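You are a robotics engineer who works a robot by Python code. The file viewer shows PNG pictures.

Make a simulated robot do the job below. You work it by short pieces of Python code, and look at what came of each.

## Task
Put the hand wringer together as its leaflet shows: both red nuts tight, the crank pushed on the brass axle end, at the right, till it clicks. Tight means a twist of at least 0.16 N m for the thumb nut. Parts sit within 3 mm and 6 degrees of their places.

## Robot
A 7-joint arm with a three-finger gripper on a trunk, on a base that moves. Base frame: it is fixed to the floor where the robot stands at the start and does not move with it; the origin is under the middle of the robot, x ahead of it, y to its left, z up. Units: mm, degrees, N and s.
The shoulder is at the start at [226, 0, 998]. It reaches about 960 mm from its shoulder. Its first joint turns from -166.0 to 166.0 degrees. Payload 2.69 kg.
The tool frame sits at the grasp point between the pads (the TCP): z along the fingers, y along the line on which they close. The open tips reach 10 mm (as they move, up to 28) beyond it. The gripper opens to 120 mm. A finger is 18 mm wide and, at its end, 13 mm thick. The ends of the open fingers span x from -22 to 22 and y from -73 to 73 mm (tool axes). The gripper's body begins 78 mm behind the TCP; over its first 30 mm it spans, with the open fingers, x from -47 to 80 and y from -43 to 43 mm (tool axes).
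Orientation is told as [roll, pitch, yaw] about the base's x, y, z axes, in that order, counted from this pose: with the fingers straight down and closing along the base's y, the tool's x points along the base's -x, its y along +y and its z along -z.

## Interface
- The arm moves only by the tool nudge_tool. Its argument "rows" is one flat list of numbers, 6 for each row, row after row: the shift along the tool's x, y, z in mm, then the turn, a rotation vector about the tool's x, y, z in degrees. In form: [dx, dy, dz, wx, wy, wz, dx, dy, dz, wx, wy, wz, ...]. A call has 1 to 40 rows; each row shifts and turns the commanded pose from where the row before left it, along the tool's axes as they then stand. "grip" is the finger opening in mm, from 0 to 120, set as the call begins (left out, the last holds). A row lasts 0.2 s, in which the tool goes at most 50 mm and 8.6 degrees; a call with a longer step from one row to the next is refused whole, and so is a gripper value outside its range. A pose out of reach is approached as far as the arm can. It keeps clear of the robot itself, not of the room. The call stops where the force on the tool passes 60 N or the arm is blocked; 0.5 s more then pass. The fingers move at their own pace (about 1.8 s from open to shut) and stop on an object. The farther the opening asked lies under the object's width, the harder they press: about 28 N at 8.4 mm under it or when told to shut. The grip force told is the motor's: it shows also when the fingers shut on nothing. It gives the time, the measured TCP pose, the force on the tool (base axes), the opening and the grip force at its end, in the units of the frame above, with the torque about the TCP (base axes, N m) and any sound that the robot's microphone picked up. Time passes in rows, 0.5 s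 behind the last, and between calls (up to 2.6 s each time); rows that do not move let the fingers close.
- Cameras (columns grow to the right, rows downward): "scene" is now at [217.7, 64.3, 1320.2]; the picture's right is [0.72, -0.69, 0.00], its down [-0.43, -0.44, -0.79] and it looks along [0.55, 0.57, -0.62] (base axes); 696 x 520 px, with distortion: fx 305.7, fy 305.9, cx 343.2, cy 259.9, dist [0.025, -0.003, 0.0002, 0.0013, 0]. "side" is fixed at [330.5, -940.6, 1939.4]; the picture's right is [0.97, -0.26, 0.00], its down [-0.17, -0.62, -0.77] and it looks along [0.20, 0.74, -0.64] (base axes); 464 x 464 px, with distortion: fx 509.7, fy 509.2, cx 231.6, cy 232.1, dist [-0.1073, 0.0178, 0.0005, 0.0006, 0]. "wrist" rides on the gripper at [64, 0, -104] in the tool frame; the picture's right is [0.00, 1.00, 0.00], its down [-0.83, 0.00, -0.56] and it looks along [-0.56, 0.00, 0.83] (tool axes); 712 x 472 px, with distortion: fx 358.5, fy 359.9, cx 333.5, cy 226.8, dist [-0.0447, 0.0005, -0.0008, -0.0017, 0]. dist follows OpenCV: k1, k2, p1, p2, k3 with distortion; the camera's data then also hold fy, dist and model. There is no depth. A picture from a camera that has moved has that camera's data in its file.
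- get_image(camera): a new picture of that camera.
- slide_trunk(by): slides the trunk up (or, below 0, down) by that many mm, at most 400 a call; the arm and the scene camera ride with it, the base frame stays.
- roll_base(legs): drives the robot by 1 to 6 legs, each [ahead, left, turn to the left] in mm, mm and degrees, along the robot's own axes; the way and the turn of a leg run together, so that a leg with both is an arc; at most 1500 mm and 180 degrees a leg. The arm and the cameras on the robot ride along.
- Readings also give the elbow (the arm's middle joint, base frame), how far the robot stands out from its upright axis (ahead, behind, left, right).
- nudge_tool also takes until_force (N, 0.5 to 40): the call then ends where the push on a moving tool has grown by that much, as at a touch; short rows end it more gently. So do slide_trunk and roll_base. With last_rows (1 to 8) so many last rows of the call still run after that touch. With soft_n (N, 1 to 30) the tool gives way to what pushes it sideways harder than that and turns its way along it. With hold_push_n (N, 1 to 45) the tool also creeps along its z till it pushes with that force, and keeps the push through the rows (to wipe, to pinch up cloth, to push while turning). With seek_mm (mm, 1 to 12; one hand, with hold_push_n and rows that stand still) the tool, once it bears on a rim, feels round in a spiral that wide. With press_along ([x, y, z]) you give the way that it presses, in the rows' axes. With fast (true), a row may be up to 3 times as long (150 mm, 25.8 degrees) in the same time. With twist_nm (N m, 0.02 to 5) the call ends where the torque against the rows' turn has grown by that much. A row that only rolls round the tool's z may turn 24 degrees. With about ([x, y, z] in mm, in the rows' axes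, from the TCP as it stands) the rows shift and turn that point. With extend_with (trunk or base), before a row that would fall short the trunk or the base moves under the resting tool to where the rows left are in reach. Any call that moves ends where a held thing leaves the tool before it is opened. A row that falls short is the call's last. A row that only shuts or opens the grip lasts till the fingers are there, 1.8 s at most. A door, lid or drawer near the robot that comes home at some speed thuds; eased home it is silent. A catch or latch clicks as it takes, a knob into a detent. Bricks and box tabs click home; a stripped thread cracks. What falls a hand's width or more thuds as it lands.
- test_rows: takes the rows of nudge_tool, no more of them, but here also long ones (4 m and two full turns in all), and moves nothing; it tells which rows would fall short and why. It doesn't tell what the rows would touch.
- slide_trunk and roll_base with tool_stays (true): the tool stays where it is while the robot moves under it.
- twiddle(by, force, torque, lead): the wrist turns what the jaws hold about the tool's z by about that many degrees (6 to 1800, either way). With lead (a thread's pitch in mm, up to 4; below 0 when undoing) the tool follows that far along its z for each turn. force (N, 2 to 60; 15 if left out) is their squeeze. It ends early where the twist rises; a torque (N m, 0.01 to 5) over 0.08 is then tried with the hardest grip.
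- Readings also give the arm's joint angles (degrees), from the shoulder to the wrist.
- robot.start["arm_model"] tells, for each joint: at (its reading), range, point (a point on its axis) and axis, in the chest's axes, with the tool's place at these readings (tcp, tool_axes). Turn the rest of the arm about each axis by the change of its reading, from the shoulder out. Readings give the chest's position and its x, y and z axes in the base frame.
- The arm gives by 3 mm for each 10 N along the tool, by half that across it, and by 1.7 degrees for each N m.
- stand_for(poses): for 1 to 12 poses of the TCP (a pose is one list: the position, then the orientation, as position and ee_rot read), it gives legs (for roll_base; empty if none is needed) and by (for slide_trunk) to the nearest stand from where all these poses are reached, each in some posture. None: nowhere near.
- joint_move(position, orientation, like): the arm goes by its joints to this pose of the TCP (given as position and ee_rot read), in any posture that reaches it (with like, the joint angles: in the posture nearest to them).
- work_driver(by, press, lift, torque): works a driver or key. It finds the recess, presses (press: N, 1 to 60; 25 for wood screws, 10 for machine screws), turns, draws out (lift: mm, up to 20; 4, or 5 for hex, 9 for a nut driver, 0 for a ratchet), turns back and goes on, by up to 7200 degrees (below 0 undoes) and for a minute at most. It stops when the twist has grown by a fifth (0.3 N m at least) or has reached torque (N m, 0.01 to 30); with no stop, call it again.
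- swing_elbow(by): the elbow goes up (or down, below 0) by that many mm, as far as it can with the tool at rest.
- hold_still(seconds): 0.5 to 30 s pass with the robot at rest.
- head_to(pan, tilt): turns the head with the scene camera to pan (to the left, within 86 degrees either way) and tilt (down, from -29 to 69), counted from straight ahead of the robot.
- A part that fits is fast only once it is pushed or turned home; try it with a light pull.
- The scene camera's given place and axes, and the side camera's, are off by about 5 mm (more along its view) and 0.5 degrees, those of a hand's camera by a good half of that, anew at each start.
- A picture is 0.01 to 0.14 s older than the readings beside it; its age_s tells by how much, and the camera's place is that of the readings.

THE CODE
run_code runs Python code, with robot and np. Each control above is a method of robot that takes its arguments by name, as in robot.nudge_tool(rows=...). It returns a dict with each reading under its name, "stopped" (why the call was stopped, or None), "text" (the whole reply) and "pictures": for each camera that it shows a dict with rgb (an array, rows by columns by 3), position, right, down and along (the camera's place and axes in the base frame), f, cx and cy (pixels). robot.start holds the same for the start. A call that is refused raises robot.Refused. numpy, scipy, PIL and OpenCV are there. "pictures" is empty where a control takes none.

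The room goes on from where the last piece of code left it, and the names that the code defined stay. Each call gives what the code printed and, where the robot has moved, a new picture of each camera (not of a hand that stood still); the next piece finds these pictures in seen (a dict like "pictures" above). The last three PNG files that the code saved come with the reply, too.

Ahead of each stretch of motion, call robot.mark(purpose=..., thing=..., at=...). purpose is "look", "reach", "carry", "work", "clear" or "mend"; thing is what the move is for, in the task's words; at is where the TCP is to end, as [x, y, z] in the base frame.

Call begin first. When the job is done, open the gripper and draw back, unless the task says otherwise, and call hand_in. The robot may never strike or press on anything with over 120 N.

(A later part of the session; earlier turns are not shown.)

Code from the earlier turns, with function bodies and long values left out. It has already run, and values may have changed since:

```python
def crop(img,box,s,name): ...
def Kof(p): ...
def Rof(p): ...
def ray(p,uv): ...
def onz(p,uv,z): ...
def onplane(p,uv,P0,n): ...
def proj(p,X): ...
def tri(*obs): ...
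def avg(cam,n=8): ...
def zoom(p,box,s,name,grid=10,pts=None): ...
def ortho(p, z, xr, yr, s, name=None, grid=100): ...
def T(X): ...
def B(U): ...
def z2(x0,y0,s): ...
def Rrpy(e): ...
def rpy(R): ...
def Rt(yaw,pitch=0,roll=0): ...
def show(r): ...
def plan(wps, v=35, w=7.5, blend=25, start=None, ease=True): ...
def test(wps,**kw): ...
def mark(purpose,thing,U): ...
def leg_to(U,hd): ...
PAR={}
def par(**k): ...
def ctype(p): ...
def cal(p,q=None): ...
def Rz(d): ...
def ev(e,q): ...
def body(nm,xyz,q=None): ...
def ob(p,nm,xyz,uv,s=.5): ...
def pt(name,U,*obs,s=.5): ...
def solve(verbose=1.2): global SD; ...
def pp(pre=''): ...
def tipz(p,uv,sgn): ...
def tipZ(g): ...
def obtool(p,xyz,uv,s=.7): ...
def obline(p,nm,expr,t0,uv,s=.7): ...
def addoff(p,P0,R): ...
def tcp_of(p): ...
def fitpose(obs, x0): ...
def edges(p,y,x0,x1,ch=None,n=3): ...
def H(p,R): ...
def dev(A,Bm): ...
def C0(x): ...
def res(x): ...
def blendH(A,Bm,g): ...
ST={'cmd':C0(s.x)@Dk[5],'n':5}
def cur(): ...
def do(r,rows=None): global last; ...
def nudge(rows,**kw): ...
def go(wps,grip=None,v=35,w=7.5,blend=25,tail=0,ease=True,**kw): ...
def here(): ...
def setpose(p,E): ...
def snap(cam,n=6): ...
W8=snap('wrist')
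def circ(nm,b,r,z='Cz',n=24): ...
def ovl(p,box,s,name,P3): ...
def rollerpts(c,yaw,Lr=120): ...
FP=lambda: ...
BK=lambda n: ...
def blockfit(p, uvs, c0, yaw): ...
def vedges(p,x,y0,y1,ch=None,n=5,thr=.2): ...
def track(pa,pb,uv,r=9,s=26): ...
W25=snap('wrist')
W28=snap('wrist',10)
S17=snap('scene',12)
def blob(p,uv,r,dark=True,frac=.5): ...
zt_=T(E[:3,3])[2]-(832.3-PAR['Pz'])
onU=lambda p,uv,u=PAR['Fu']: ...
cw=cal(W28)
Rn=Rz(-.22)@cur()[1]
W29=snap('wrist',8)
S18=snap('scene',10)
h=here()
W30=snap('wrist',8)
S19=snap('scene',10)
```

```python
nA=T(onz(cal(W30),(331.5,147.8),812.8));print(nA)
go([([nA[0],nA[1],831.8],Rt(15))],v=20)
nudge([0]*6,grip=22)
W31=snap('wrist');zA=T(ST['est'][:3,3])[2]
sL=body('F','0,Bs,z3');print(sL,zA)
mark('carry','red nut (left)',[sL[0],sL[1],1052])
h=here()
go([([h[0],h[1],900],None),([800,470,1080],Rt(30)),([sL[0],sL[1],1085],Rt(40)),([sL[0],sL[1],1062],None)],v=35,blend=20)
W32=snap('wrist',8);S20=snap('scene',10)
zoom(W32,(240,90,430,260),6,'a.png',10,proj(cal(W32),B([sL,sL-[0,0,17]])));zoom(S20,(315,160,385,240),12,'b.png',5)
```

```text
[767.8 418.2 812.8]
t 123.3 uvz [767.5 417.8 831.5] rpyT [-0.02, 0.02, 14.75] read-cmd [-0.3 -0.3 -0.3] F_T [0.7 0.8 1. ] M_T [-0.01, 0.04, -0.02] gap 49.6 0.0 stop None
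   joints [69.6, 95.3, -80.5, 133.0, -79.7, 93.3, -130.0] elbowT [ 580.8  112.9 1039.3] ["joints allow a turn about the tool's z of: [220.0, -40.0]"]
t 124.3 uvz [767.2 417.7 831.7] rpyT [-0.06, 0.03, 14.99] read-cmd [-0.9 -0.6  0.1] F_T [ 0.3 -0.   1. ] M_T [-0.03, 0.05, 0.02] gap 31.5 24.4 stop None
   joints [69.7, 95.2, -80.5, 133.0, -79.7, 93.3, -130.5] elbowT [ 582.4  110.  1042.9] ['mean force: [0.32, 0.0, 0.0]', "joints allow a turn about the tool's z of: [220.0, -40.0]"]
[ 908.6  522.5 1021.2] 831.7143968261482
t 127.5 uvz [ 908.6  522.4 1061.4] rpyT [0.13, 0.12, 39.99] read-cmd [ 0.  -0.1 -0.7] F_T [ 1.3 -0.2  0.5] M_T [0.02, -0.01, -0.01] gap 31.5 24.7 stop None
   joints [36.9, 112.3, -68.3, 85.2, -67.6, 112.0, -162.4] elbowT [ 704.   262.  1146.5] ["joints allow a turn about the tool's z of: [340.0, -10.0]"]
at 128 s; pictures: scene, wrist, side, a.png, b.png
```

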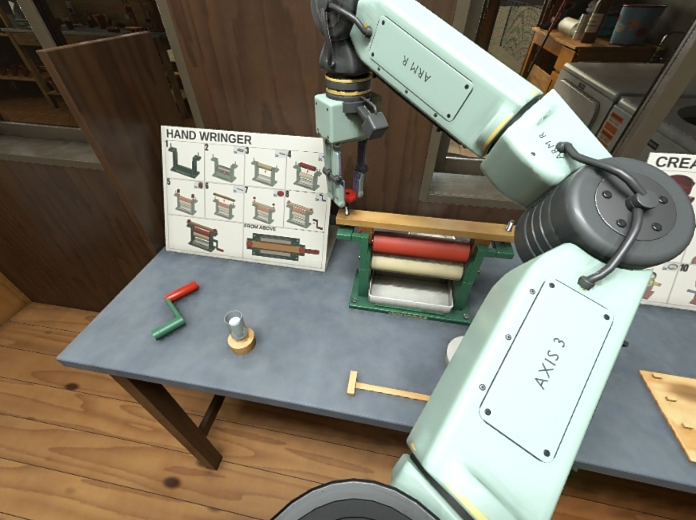

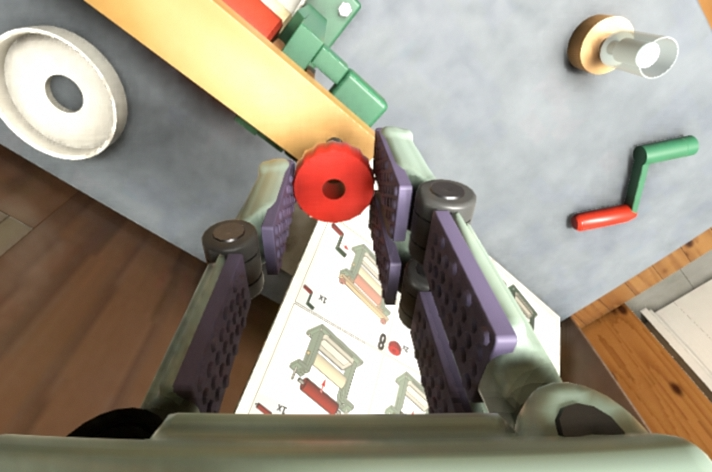

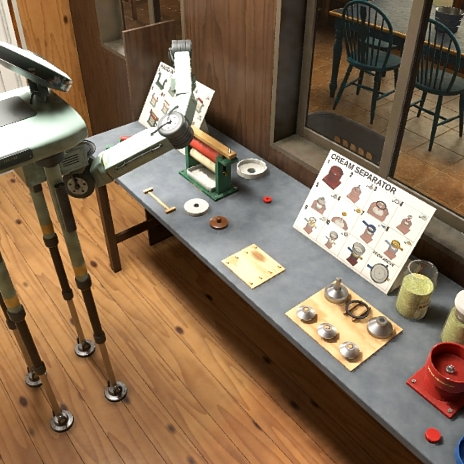

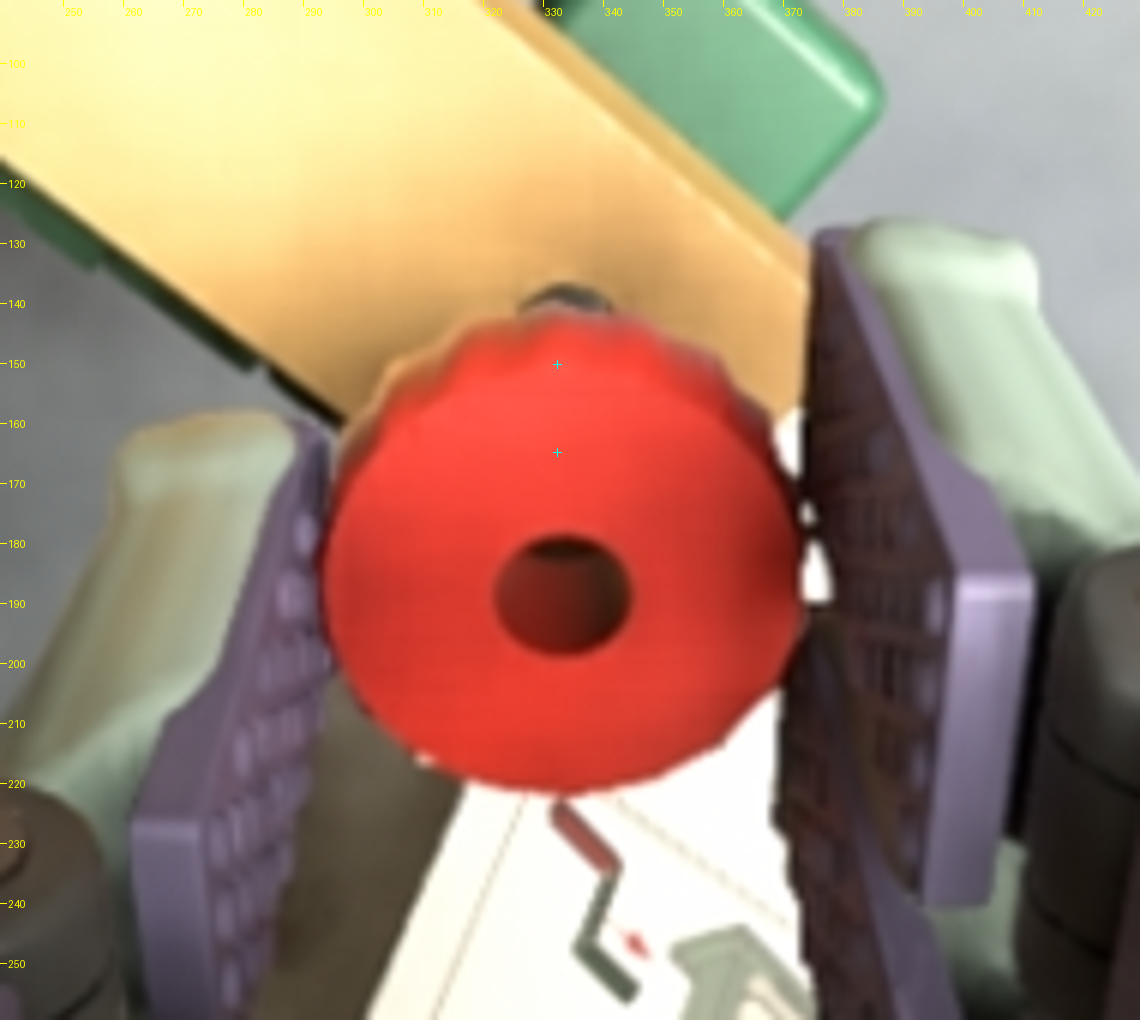

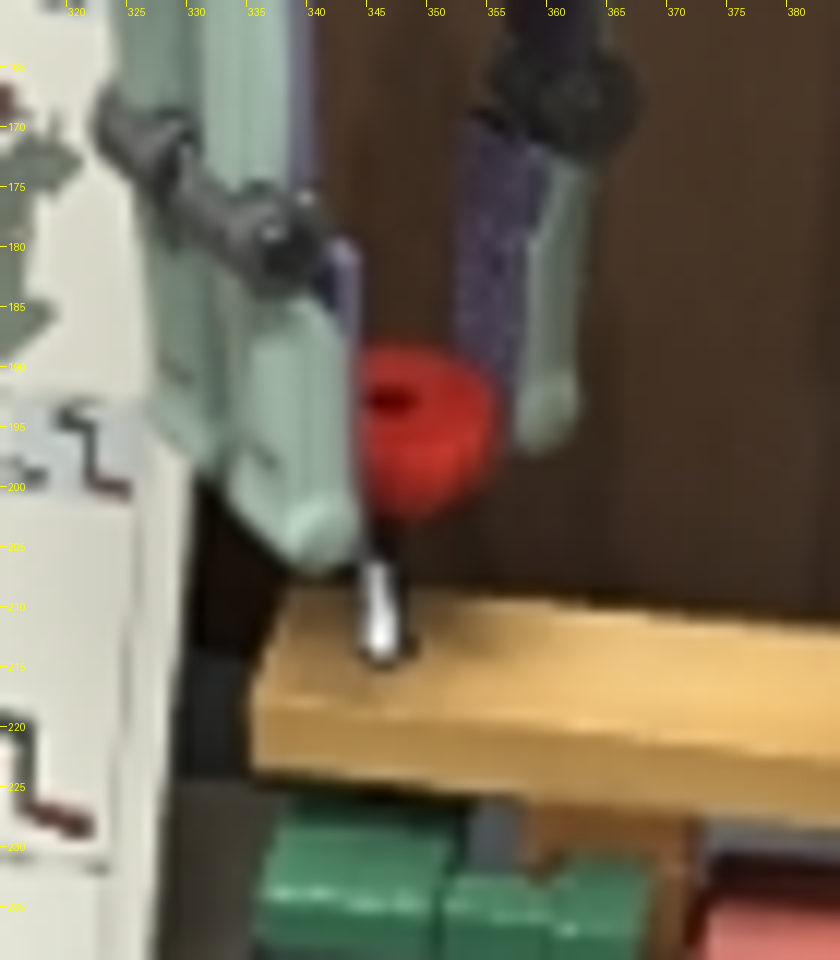

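```python
E=ST['est'];tc=T(E[:3,3]);ztop=tc[2]-(zA-812.8);cw=cal(W32)
nc=T(onz(cw,(333.3,188.7),ztop));xh=T(E[:3,0])
print('tcp',tc,'nut',nc,'in tool',E[:3,:3].T@B(nc-tc))
print(vedges(W32,334,128,146,(1,0,0),3))
for zb in (1003,1004,1005): print('stud from hole edge',T(onz(cw,(333.7,136.4),zb))-4.7*xh)
k=z2(240,90,6)
print('bar edges',[T(onz(cw,uv,1004)) for uv in (k(500,2),k(800,265),k(5,162),k(335,418))])
print('scene nut',onU(S20,z2(315,160,12)(391,400)),onU(S20,(346.85,205)),'bar front edge z',onU(S20,z2(315,160,12)(400,706),PAR['Fu']-.4-16),onU(S20,z2(315,160,12)(400,780),PAR['Fu']-.4-16))
```

```text
tcp [ 908.6  522.4 1061.4] nut [ 908.7  523.1 1042.4] in tool [-0.6  0.4 18.9]
[(136.8, -66), (140.3, 48), (143.6, 18)]
stud from hole edge [ 906.9  521.9 1003. ]
stud from hole edge [ 906.7  521.7 1004. ]
stud from hole edge [ 906.4  521.5 1005. ]
bar edges [array([ 890.1,  501.5, 1004. ]), array([ 890.2,  531.7, 1004. ]), array([ 923.3,  480.3, 1004. ]), array([ 923.7,  511.8, 1004. ])]
scene nut [ 908.9  520.6 1044.9] [ 908.9  520.8 1020.1] bar front edge z [ 892.5  515.8 1002.8] [892.5 515.7 989.1]
at 128 s; pictures: none, as the robot has not moved
```

```python
h=here()
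go([(h+[-1.0,-.35,-3],None),([h[0]-1.0,h[1]-.35,1040],None)],v=2.5,blend=1,ease=False,until_force=4)
W33=snap('wrist',8);S21=snap('scene',10)
zoom(W33,(240,90,430,260),6,'a.png',10);zoom(S21,(315,160,385,240),12,'b.png',5)
```

```text
t 129.4 uvz [ 909.5  522.1 1051.6] rpyT [0.2, 0.09, 39.95] read-cmd [0. 0. 0.] F_T [ 1.3 -0.3  0.9] M_T [0.01, -0.02, 0.0] gap 31.5 24.2 stop stopped in row 7: the force on the tool changed by as much as was asked; the commanded pose now lies on the row's line, as far along as the tool got
   joints [37.4, 111.4, -68.6, 86.6, -68.1, 111.2, -161.9] elbowT [ 706.1  258.  1142.8] ["joints allow a turn about the tool's z of: [340.0, -10.0]", "stopped in row 7: the force on the tool changed by as much as was asked; the commanded pose now lies on the row's line, as far along as the tool got"]
at 129 s; pictures: scene, wrist, side, a.png, b.png
```

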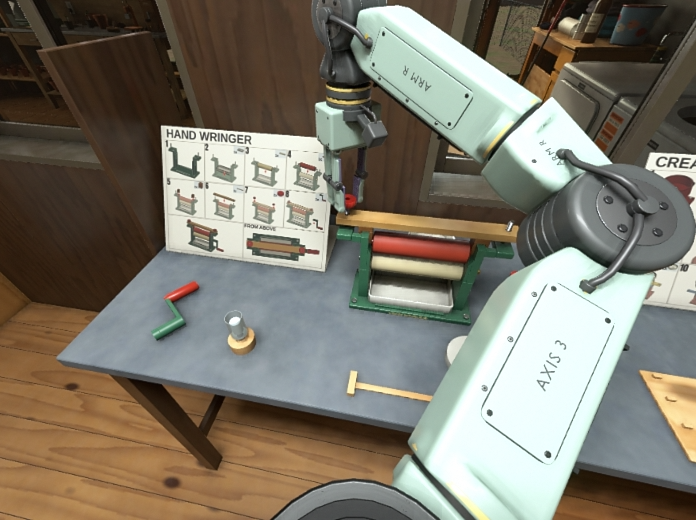

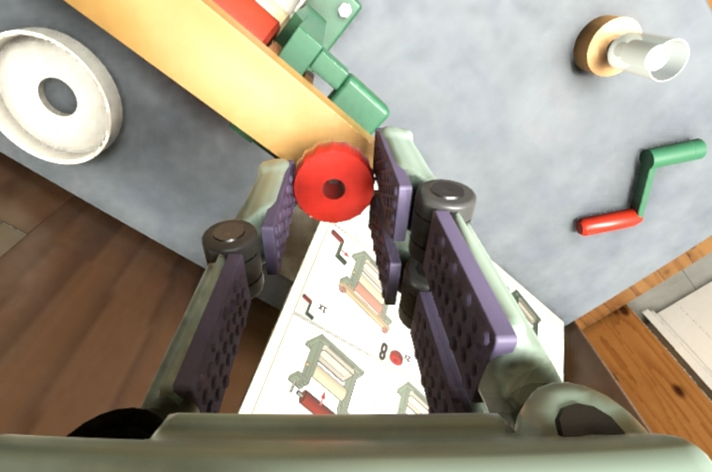

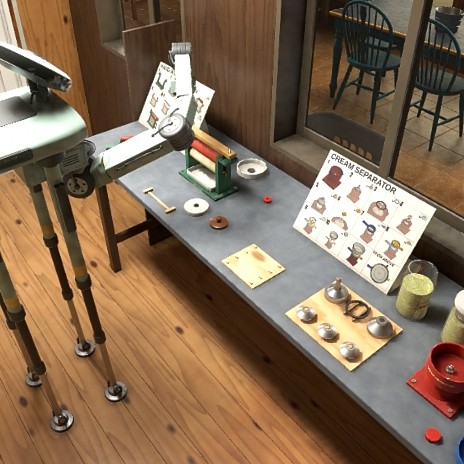

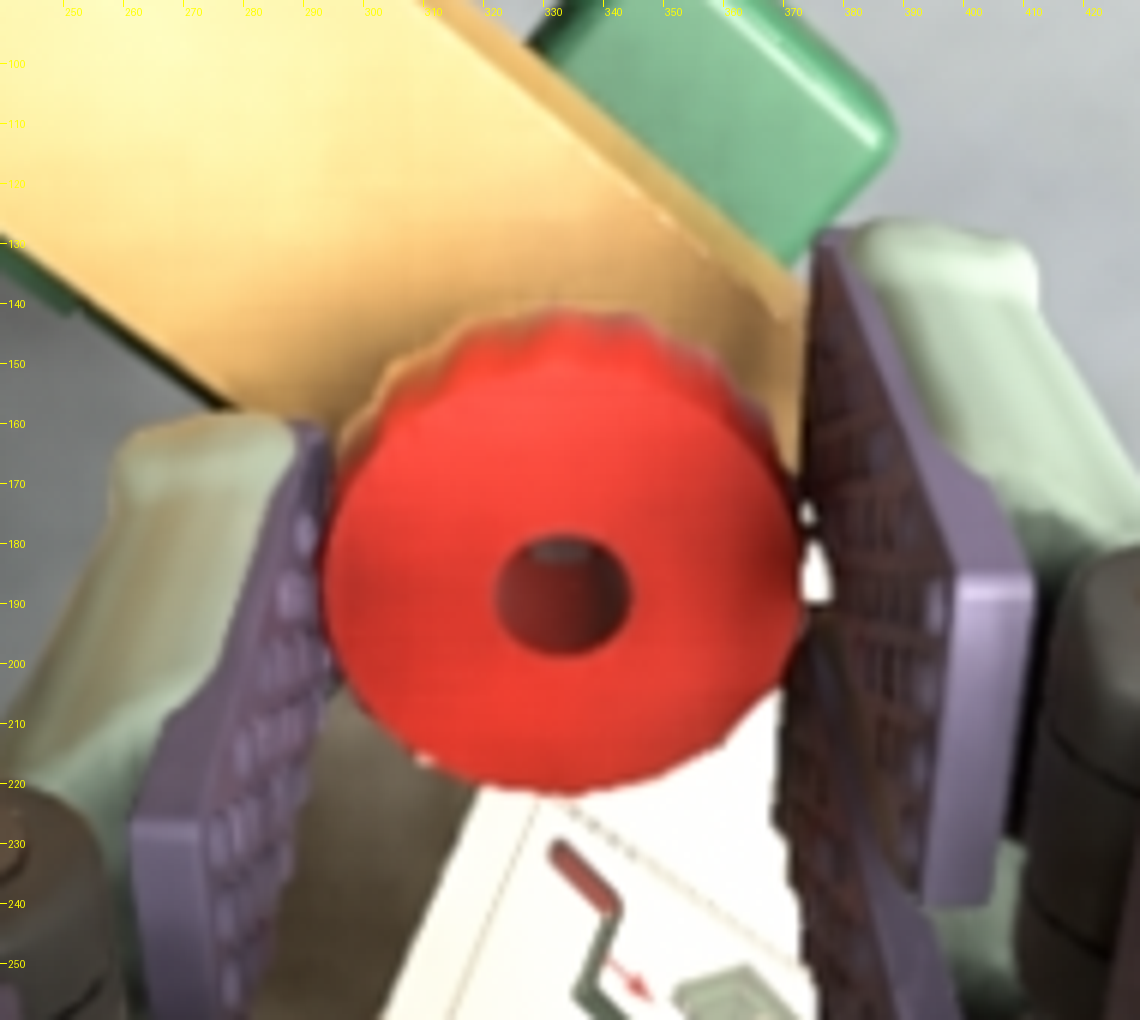

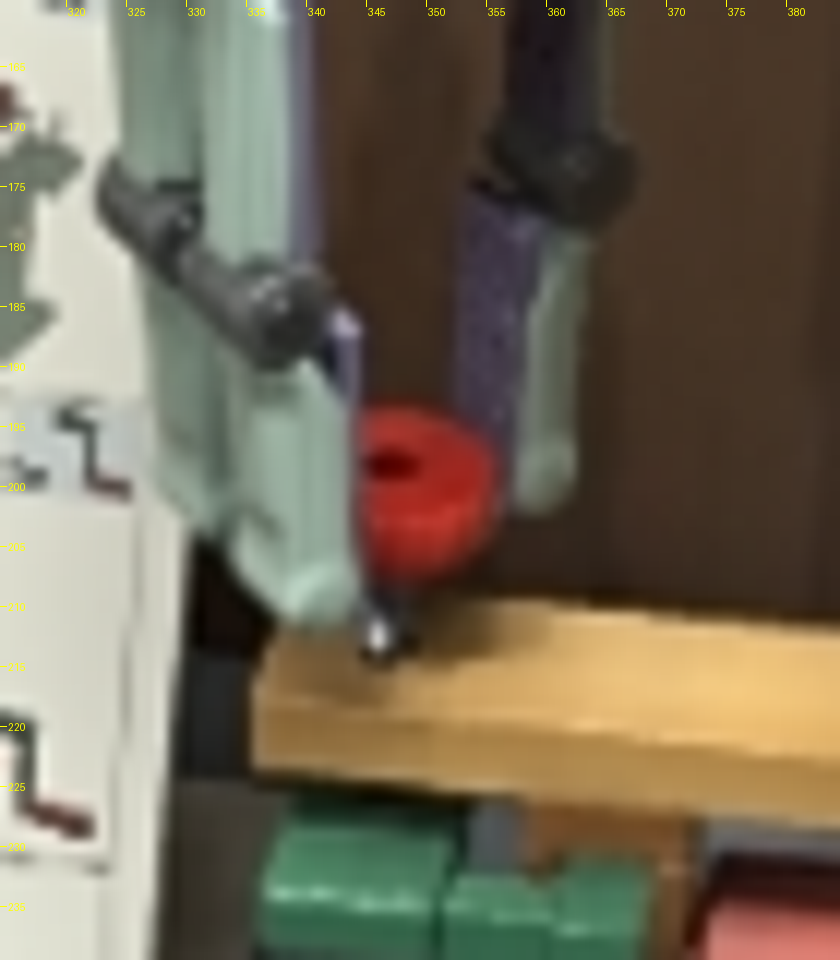

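```python
mark('work','red nut (left)',[sL[0],sL[1],1035])
z0=here()[2]
r=nudge([0,0,0,0,0,24]*13,hold_push_n=5,twist_nm=0.1)
print(r['text'])
W34=snap('wrist',8);S22=snap('scene',10)
zoom(W34,(240,90,430,260),6,'a.png',10);zoom(S22,(315,160,385,240),12,'b.png',5)
```

```text
t 133.0 uvz [ 909.4  522.6 1039.4] rpyT [-0.02, -0.47, 87.96] read-cmd [0. 0. 0.] F_T [0.3 2.3 3.8] M_T [0.0, -0.1, 0.04] gap 31.5 24.7 stop None
   joints [42.2, 125.0, -82.8, 88.4, -54.7, 96.5, 143.3] elbowT [ 659.9  261.6 1211. ] ["joints allow a turn about the tool's z of: [20.0, -320.0]"]
t: 133.0
position: [636.3, 833.2, 1038.9]
ee_rot: [0.0, -0.4, 110.7]
force: [-0.6, 2.2, 3.8]
wrist_torque: [0.04, -0.09, 0.04]
finger_gap: 31.5
finger_force: 24.7
joint angles: [42.2, 125.0, -82.8, 88.4, -54.7, 96.5, 143.3]
elbow: [507.8, 496.0, 1211.0]
joints allow a turn about the tool's z of: [20.0, -320.0]
trunk travel left (down, up): [-579.0, 34.0]
robot x, y, heading: [14.8, 473.2, 23.4]
stands out: [764.0, 306.0, 306.0, 306.0]
chest position: [130.2, 521.6, 1001.9]
chest axes: [[0.9186, 0.3951, 0.0003], [-0.3951, 0.9186, -0.0002], [-0.0004, 0.0001, 1.0]]
head pan, tilt: [10.1, 41.9]
at 133 s; pictures: scene, wrist, side, a.png, b.png
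```

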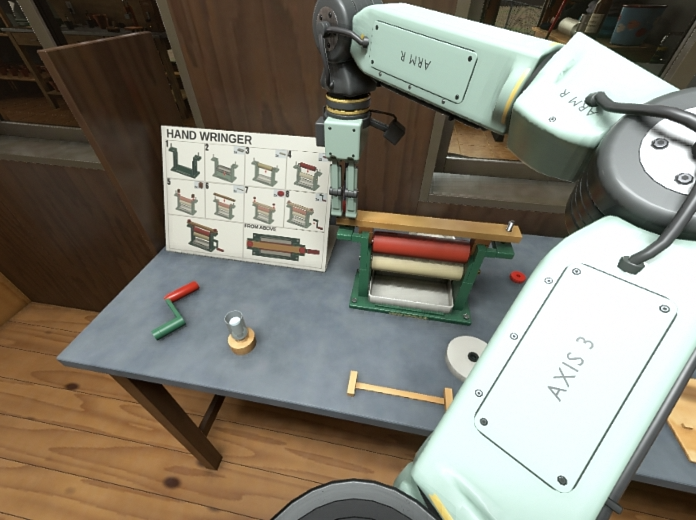

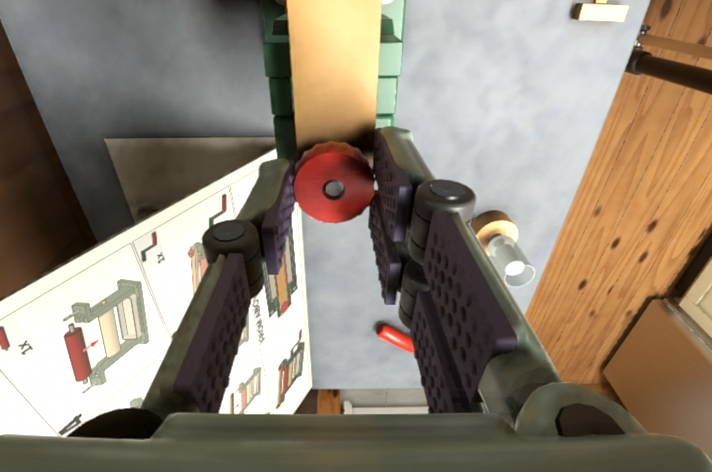

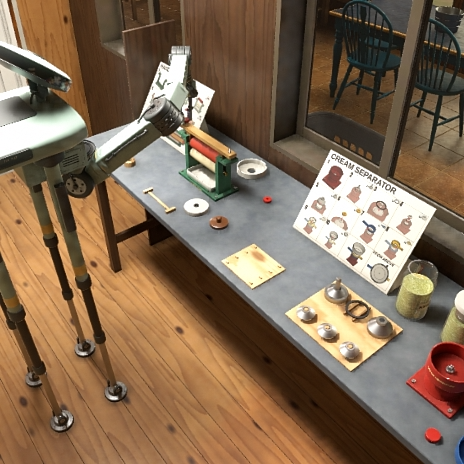

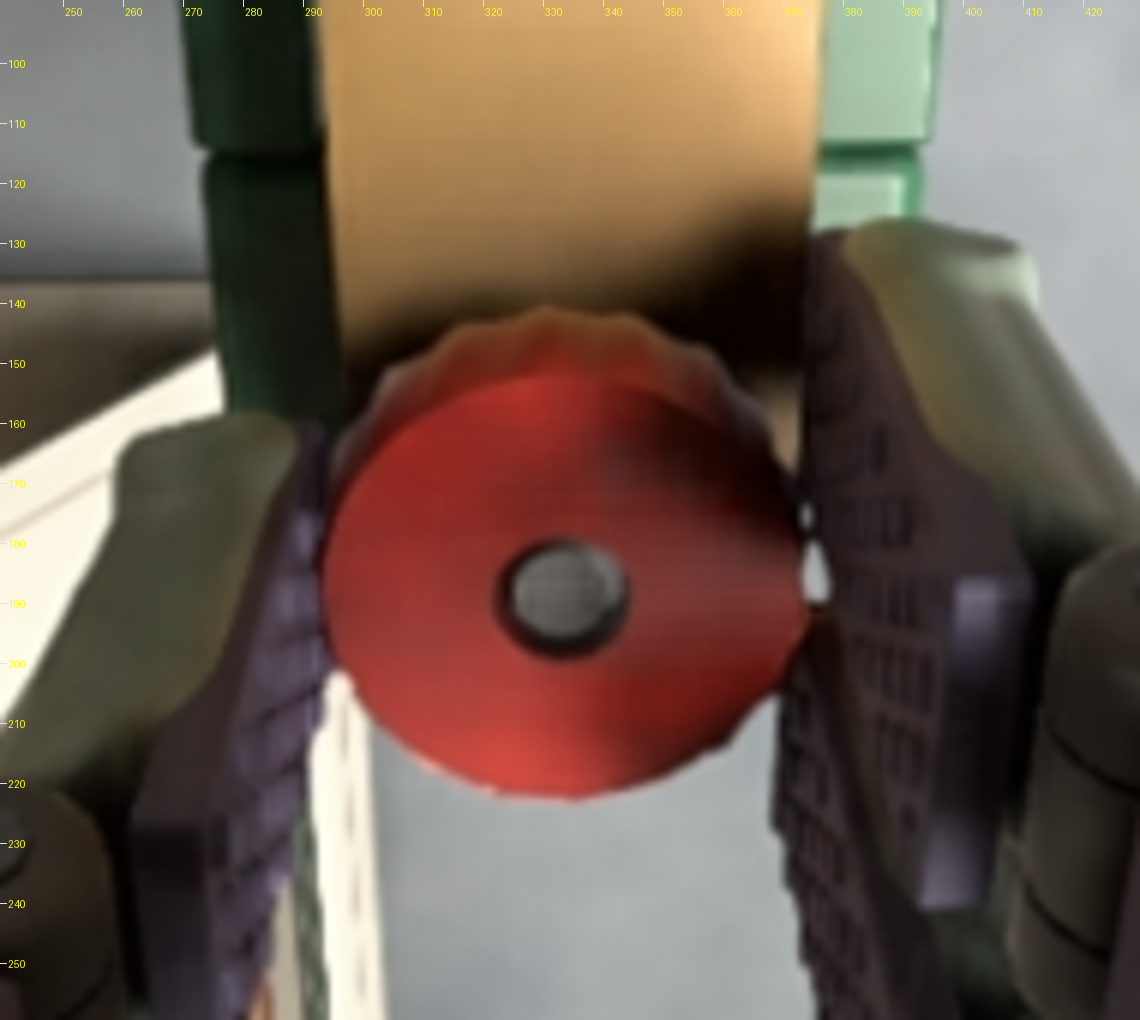

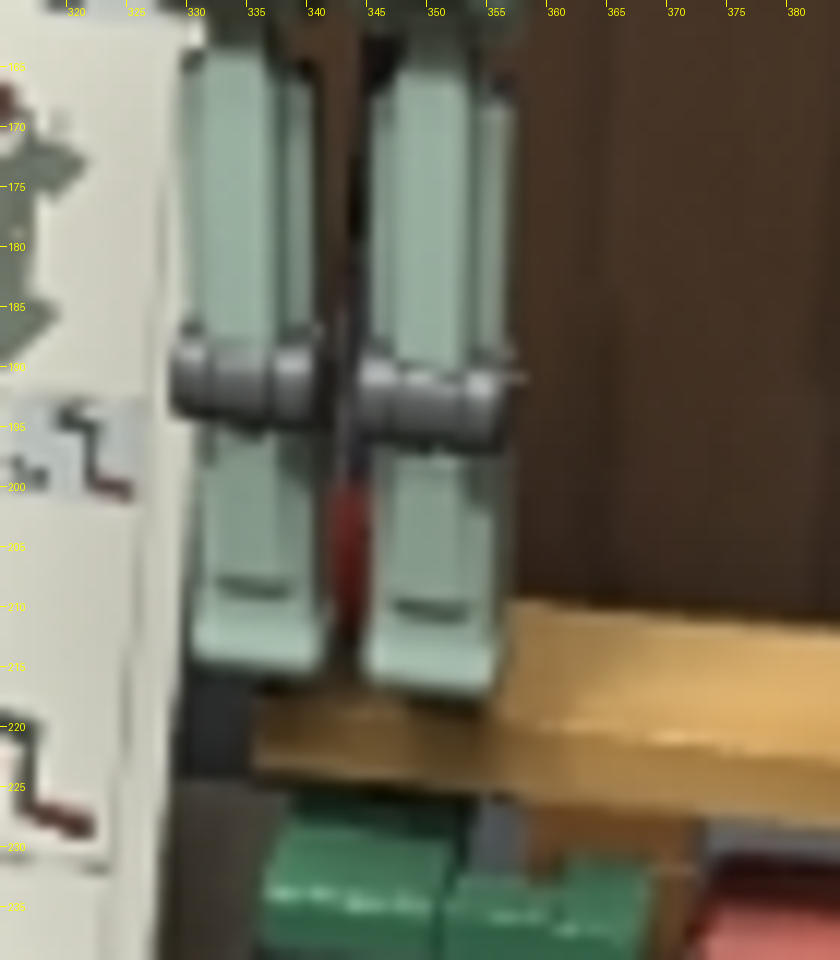

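```python
r=do(robot.twiddle(by=720,lead=1.5,force=15));print(r['text'])
W35=snap('wrist',8);S23=snap('scene',10)
zoom(W35,(240,90,430,260),6,'a.png',10);zoom(S23,(325,175,545,275),6,'b.png',10)
```

```text
t 179.7 uvz [ 909.6  522.1 1037.4] rpyT [-0.02, -0.25, 87.19] read-cmd [0. 0. 0.] F_T [ 0.5  1.2 -0.2] M_T [0.01, -0.04, 0.0] gap 47.1 0.1 stop None
   joints [42.0, 123.7, -81.7, 88.7, -56.0, 97.4, 144.8] elbowT [ 668.6  259.5 1203.7] ['mean force: [0.16, -0.04, -0.09]', 'fingers rolled: 720.0', 'strokes: 5']
t: 179.7
position: [636.2, 832.8, 1037.8]
ee_rot: [0.0, -0.2, 109.9]
force: [0.0, 1.3, -0.2]
mean force: [0.16, -0.04, -0.09]
wrist_torque: [0.02, -0.03, 0.0]
finger_gap: 47.1
finger_force: 0.1
joint angles: [42.0, 123.7, -81.7, 88.7, -56.0, 97.4, 144.8]
elbow: [516.7, 497.4, 1203.7]
trunk travel left (down, up): [-579.0, 35.0]
robot x, y, heading: [14.8, 473.1, 23.4]
stands out: [764.0, 306.0, 306.0, 306.0]
chest position: [130.4, 521.5, 1001.8]
chest axes: [[0.9187, 0.395, 0.0], [-0.395, 0.9187, 0.0], [0.0, 0.0, 1.0]]
head pan, tilt: [10.1, 41.9]
fingers rolled: 720.0
strokes: 5
at 180 s; pictures: scene, wrist, side, a.png, b.png
```

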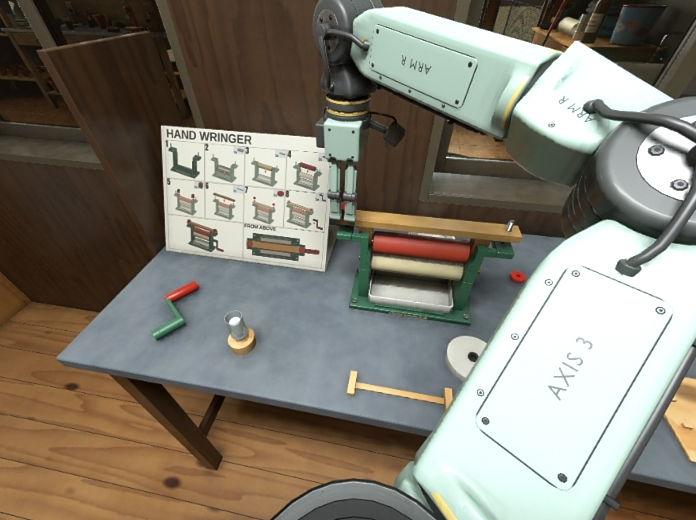

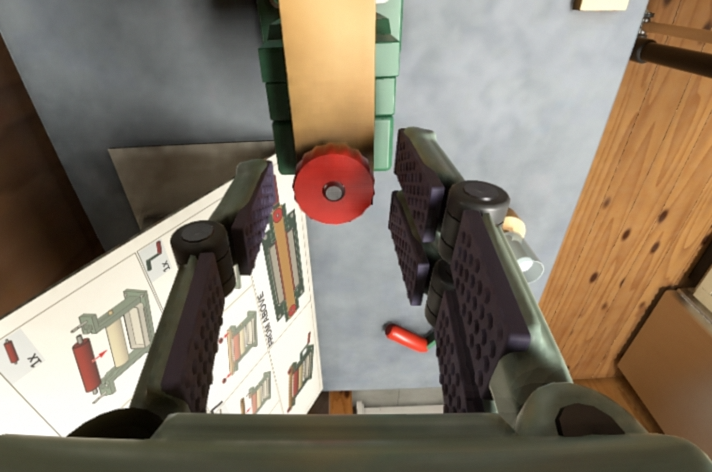

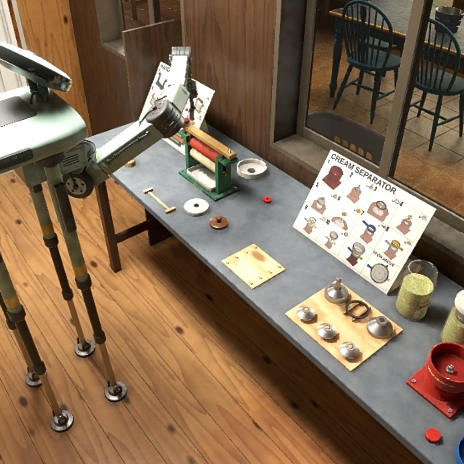

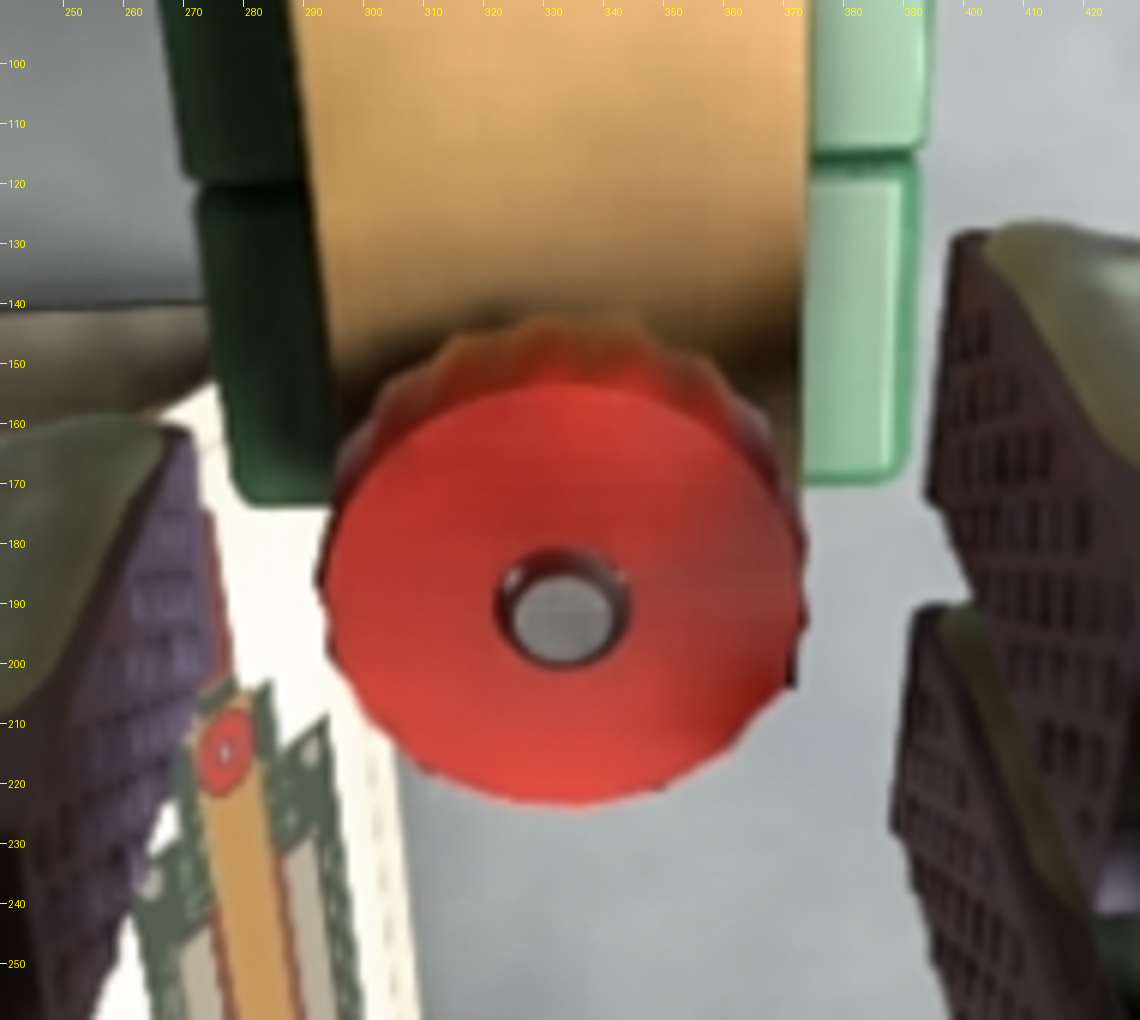

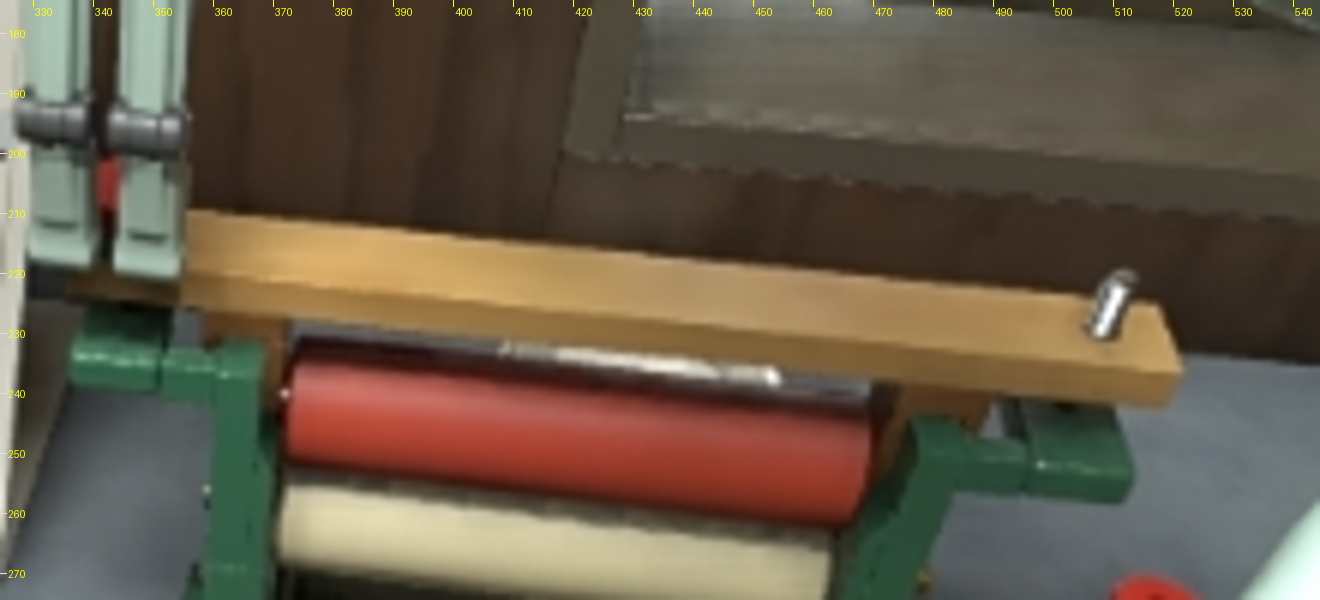

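```python
r=do(robot.twiddle(by=760,lead=1.25,force=15,torque=0.25));print(r['text'])
W36=snap('wrist',8);S24=snap('scene',10)
zoom(W36,(240,90,430,260),6,'a.png',10);zoom(S24,(325,175,545,275),6,'b.png',10)
```

```text
t 231.9 uvz [ 907.6  522.6 1034.6] rpyT [-0.76, -0.46, -77.71] read-cmd [0. 0. 0.] F_T [ 1.7  0.3 -0.2] M_T [0.04, -0.01, -0.01] gap 47.0 0.0 stop the twist at the wrist rose to the torque asked for
   joints [35.4, 105.2, -64.7, 88.3, -73.8, 115.6, -41.9] elbowT [ 719.9  262.6 1110.1] ['mean force: [0.16, -0.16, -0.01]', 'fingers rolled: 567.0', 'strokes: 6', 'stopped: the twist at the wrist rose to the torque asked for']
t: 231.9
position: [635.6, 833.2, 1033.8]
ee_rot: [-0.7, -0.5, -55.0]
force: [1.5, 0.9, -0.2]
mean force: [0.16, -0.16, -0.01]
wrist_torque: [0.04, 0.01, -0.01]
finger_gap: 47.0
finger_force: 0.0
joint angles: [35.4, 105.2, -64.7, 88.3, -73.8, 115.6, -41.9]
elbow: [562.8, 520.1, 1110.1]
trunk travel left (down, up): [-579.0, 35.0]
robot x, y, heading: [14.8, 473.1, 23.4]
stands out: [766.0, 306.0, 306.0, 306.0]
chest position: [130.5, 521.5, 1001.8]
chest axes: [[0.9187, 0.395, 0.0], [-0.395, 0.9187, 0.0], [0.0, 0.0, 1.0]]
head pan, tilt: [10.1, 41.9]
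fingers rolled: 567.0
strokes: 6
stopped: the twist at the wrist rose to the torque asked for
at 232 s; pictures: scene, wrist, side, a.png, b.png
```

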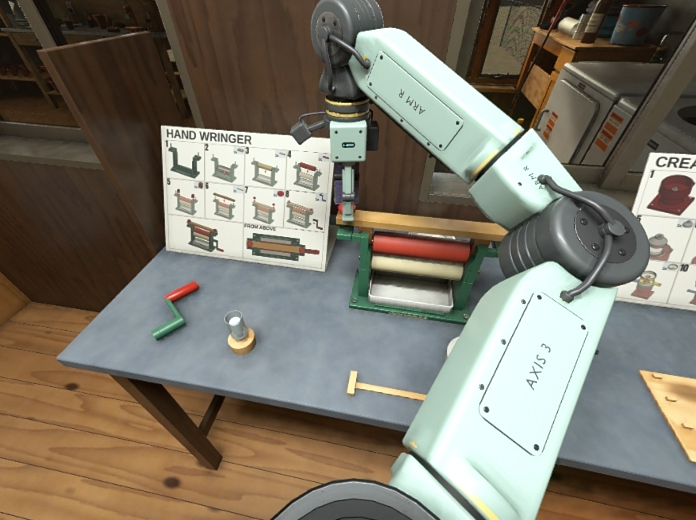

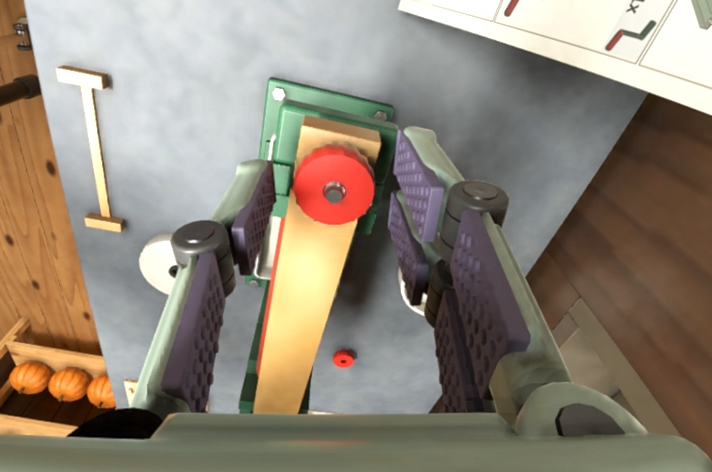

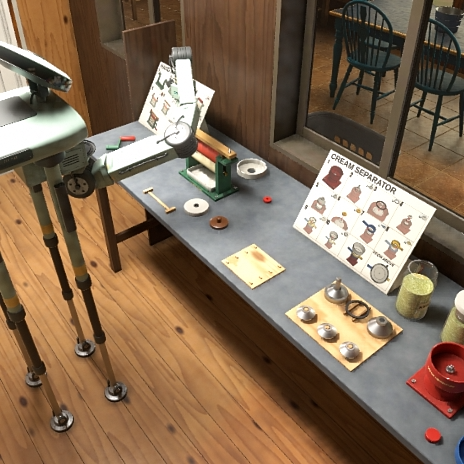

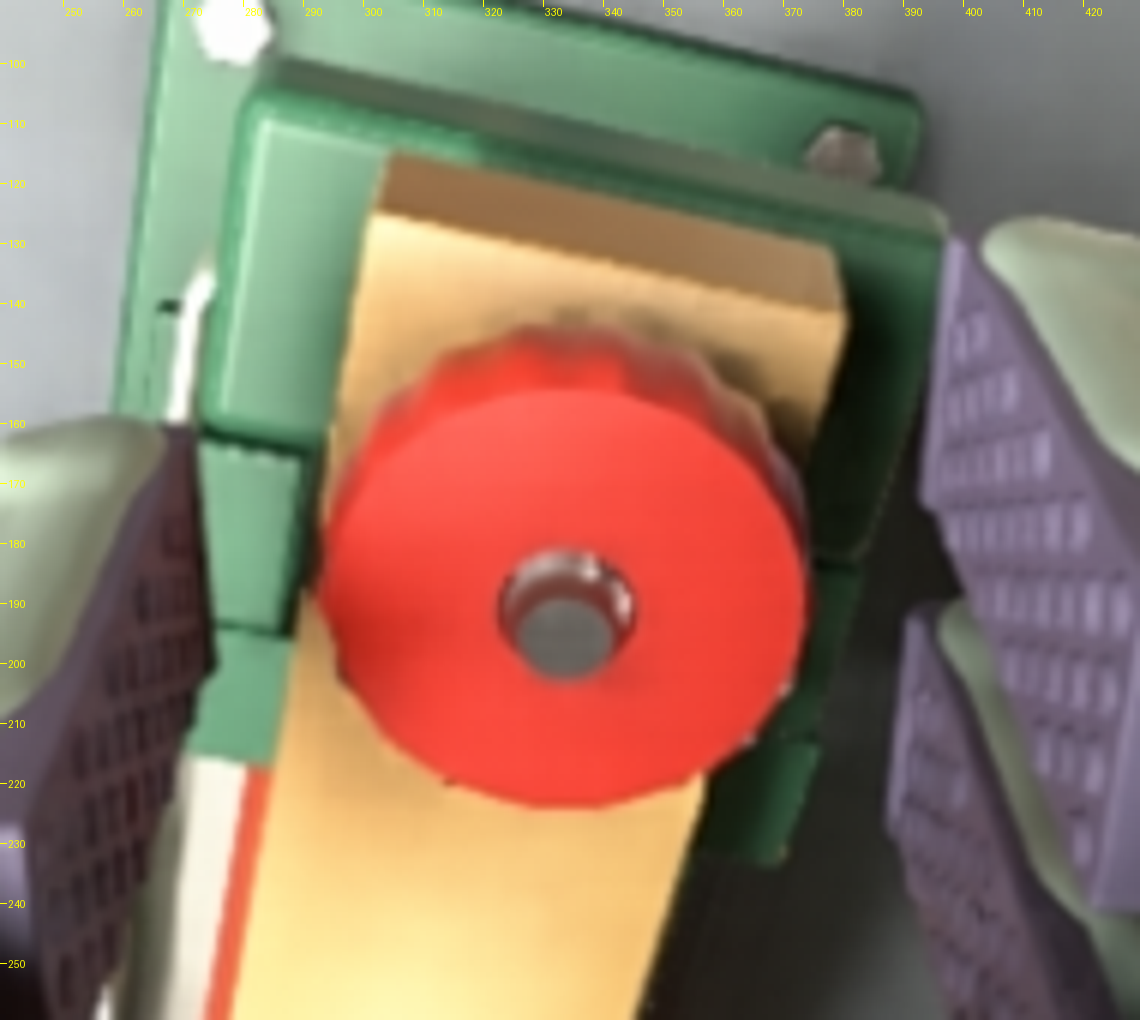

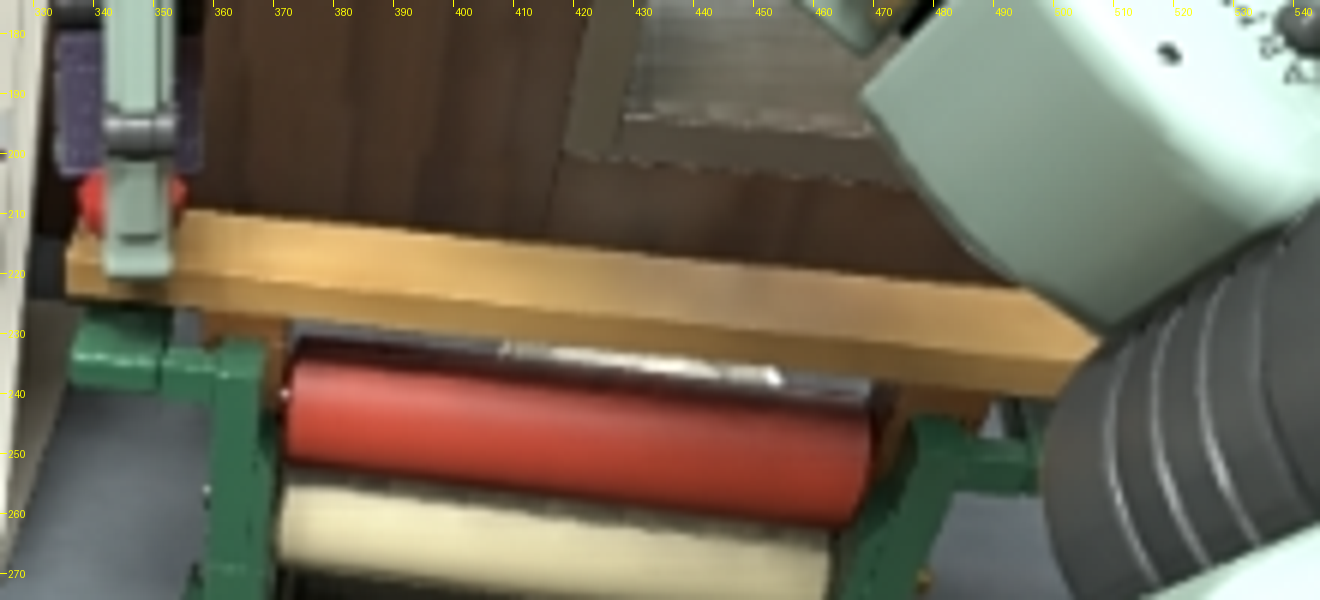

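```python
h=here();mark('clear','red nut (left)',[h[0],h[1],1075])
mark('reach','red nut (right)',[PAR['nBu'],PAR['nBv'],832])
go([([h[0],h[1],1078],Rt(-75)),([985,200,1078],Rt(-15)),([PAR['nBu'],PAR['nBv'],1000],Rt(-5)),([PAR['nBu'],PAR['nBv'],880],None)],grip=50,v=40,blend=30)
W37=snap('wrist',8);S25=snap('scene',10)
zoom(W37,(260,70,410,200),7,'b.png',10,proj(cal(W37),B([body(None,'nBu,nBv,nBz')])));zoom(S25,(325,175,545,275),6,'c.png',10)
```

```text
t 235.2 uvz [1003.7  152.2  989.1] rpyT [-0.13, -0.18, -7.44] read-cmd [-2.4  9.4 70.4] F_T [ 0.4 -0.4  0. ] M_T [0.02, -0.01, 0.01] gap 50.0 0.1 stop None
   joints [49.1, 104.6, -68.8, 46.4, -93.8, 115.0, -172.1] elbowT [ 675.1  196.7 1105.1] ['out of reach, approached as far as the arm can: row 13 (row 13: joint 6, 7 at its end (1 is at the shoulder); short by 29.0 mm and 3.0 degrees)', "joints allow a turn about the tool's z of: [340.0, 0.0]"]
at 235 s; pictures: scene, wrist, side, b.png, c.png
```

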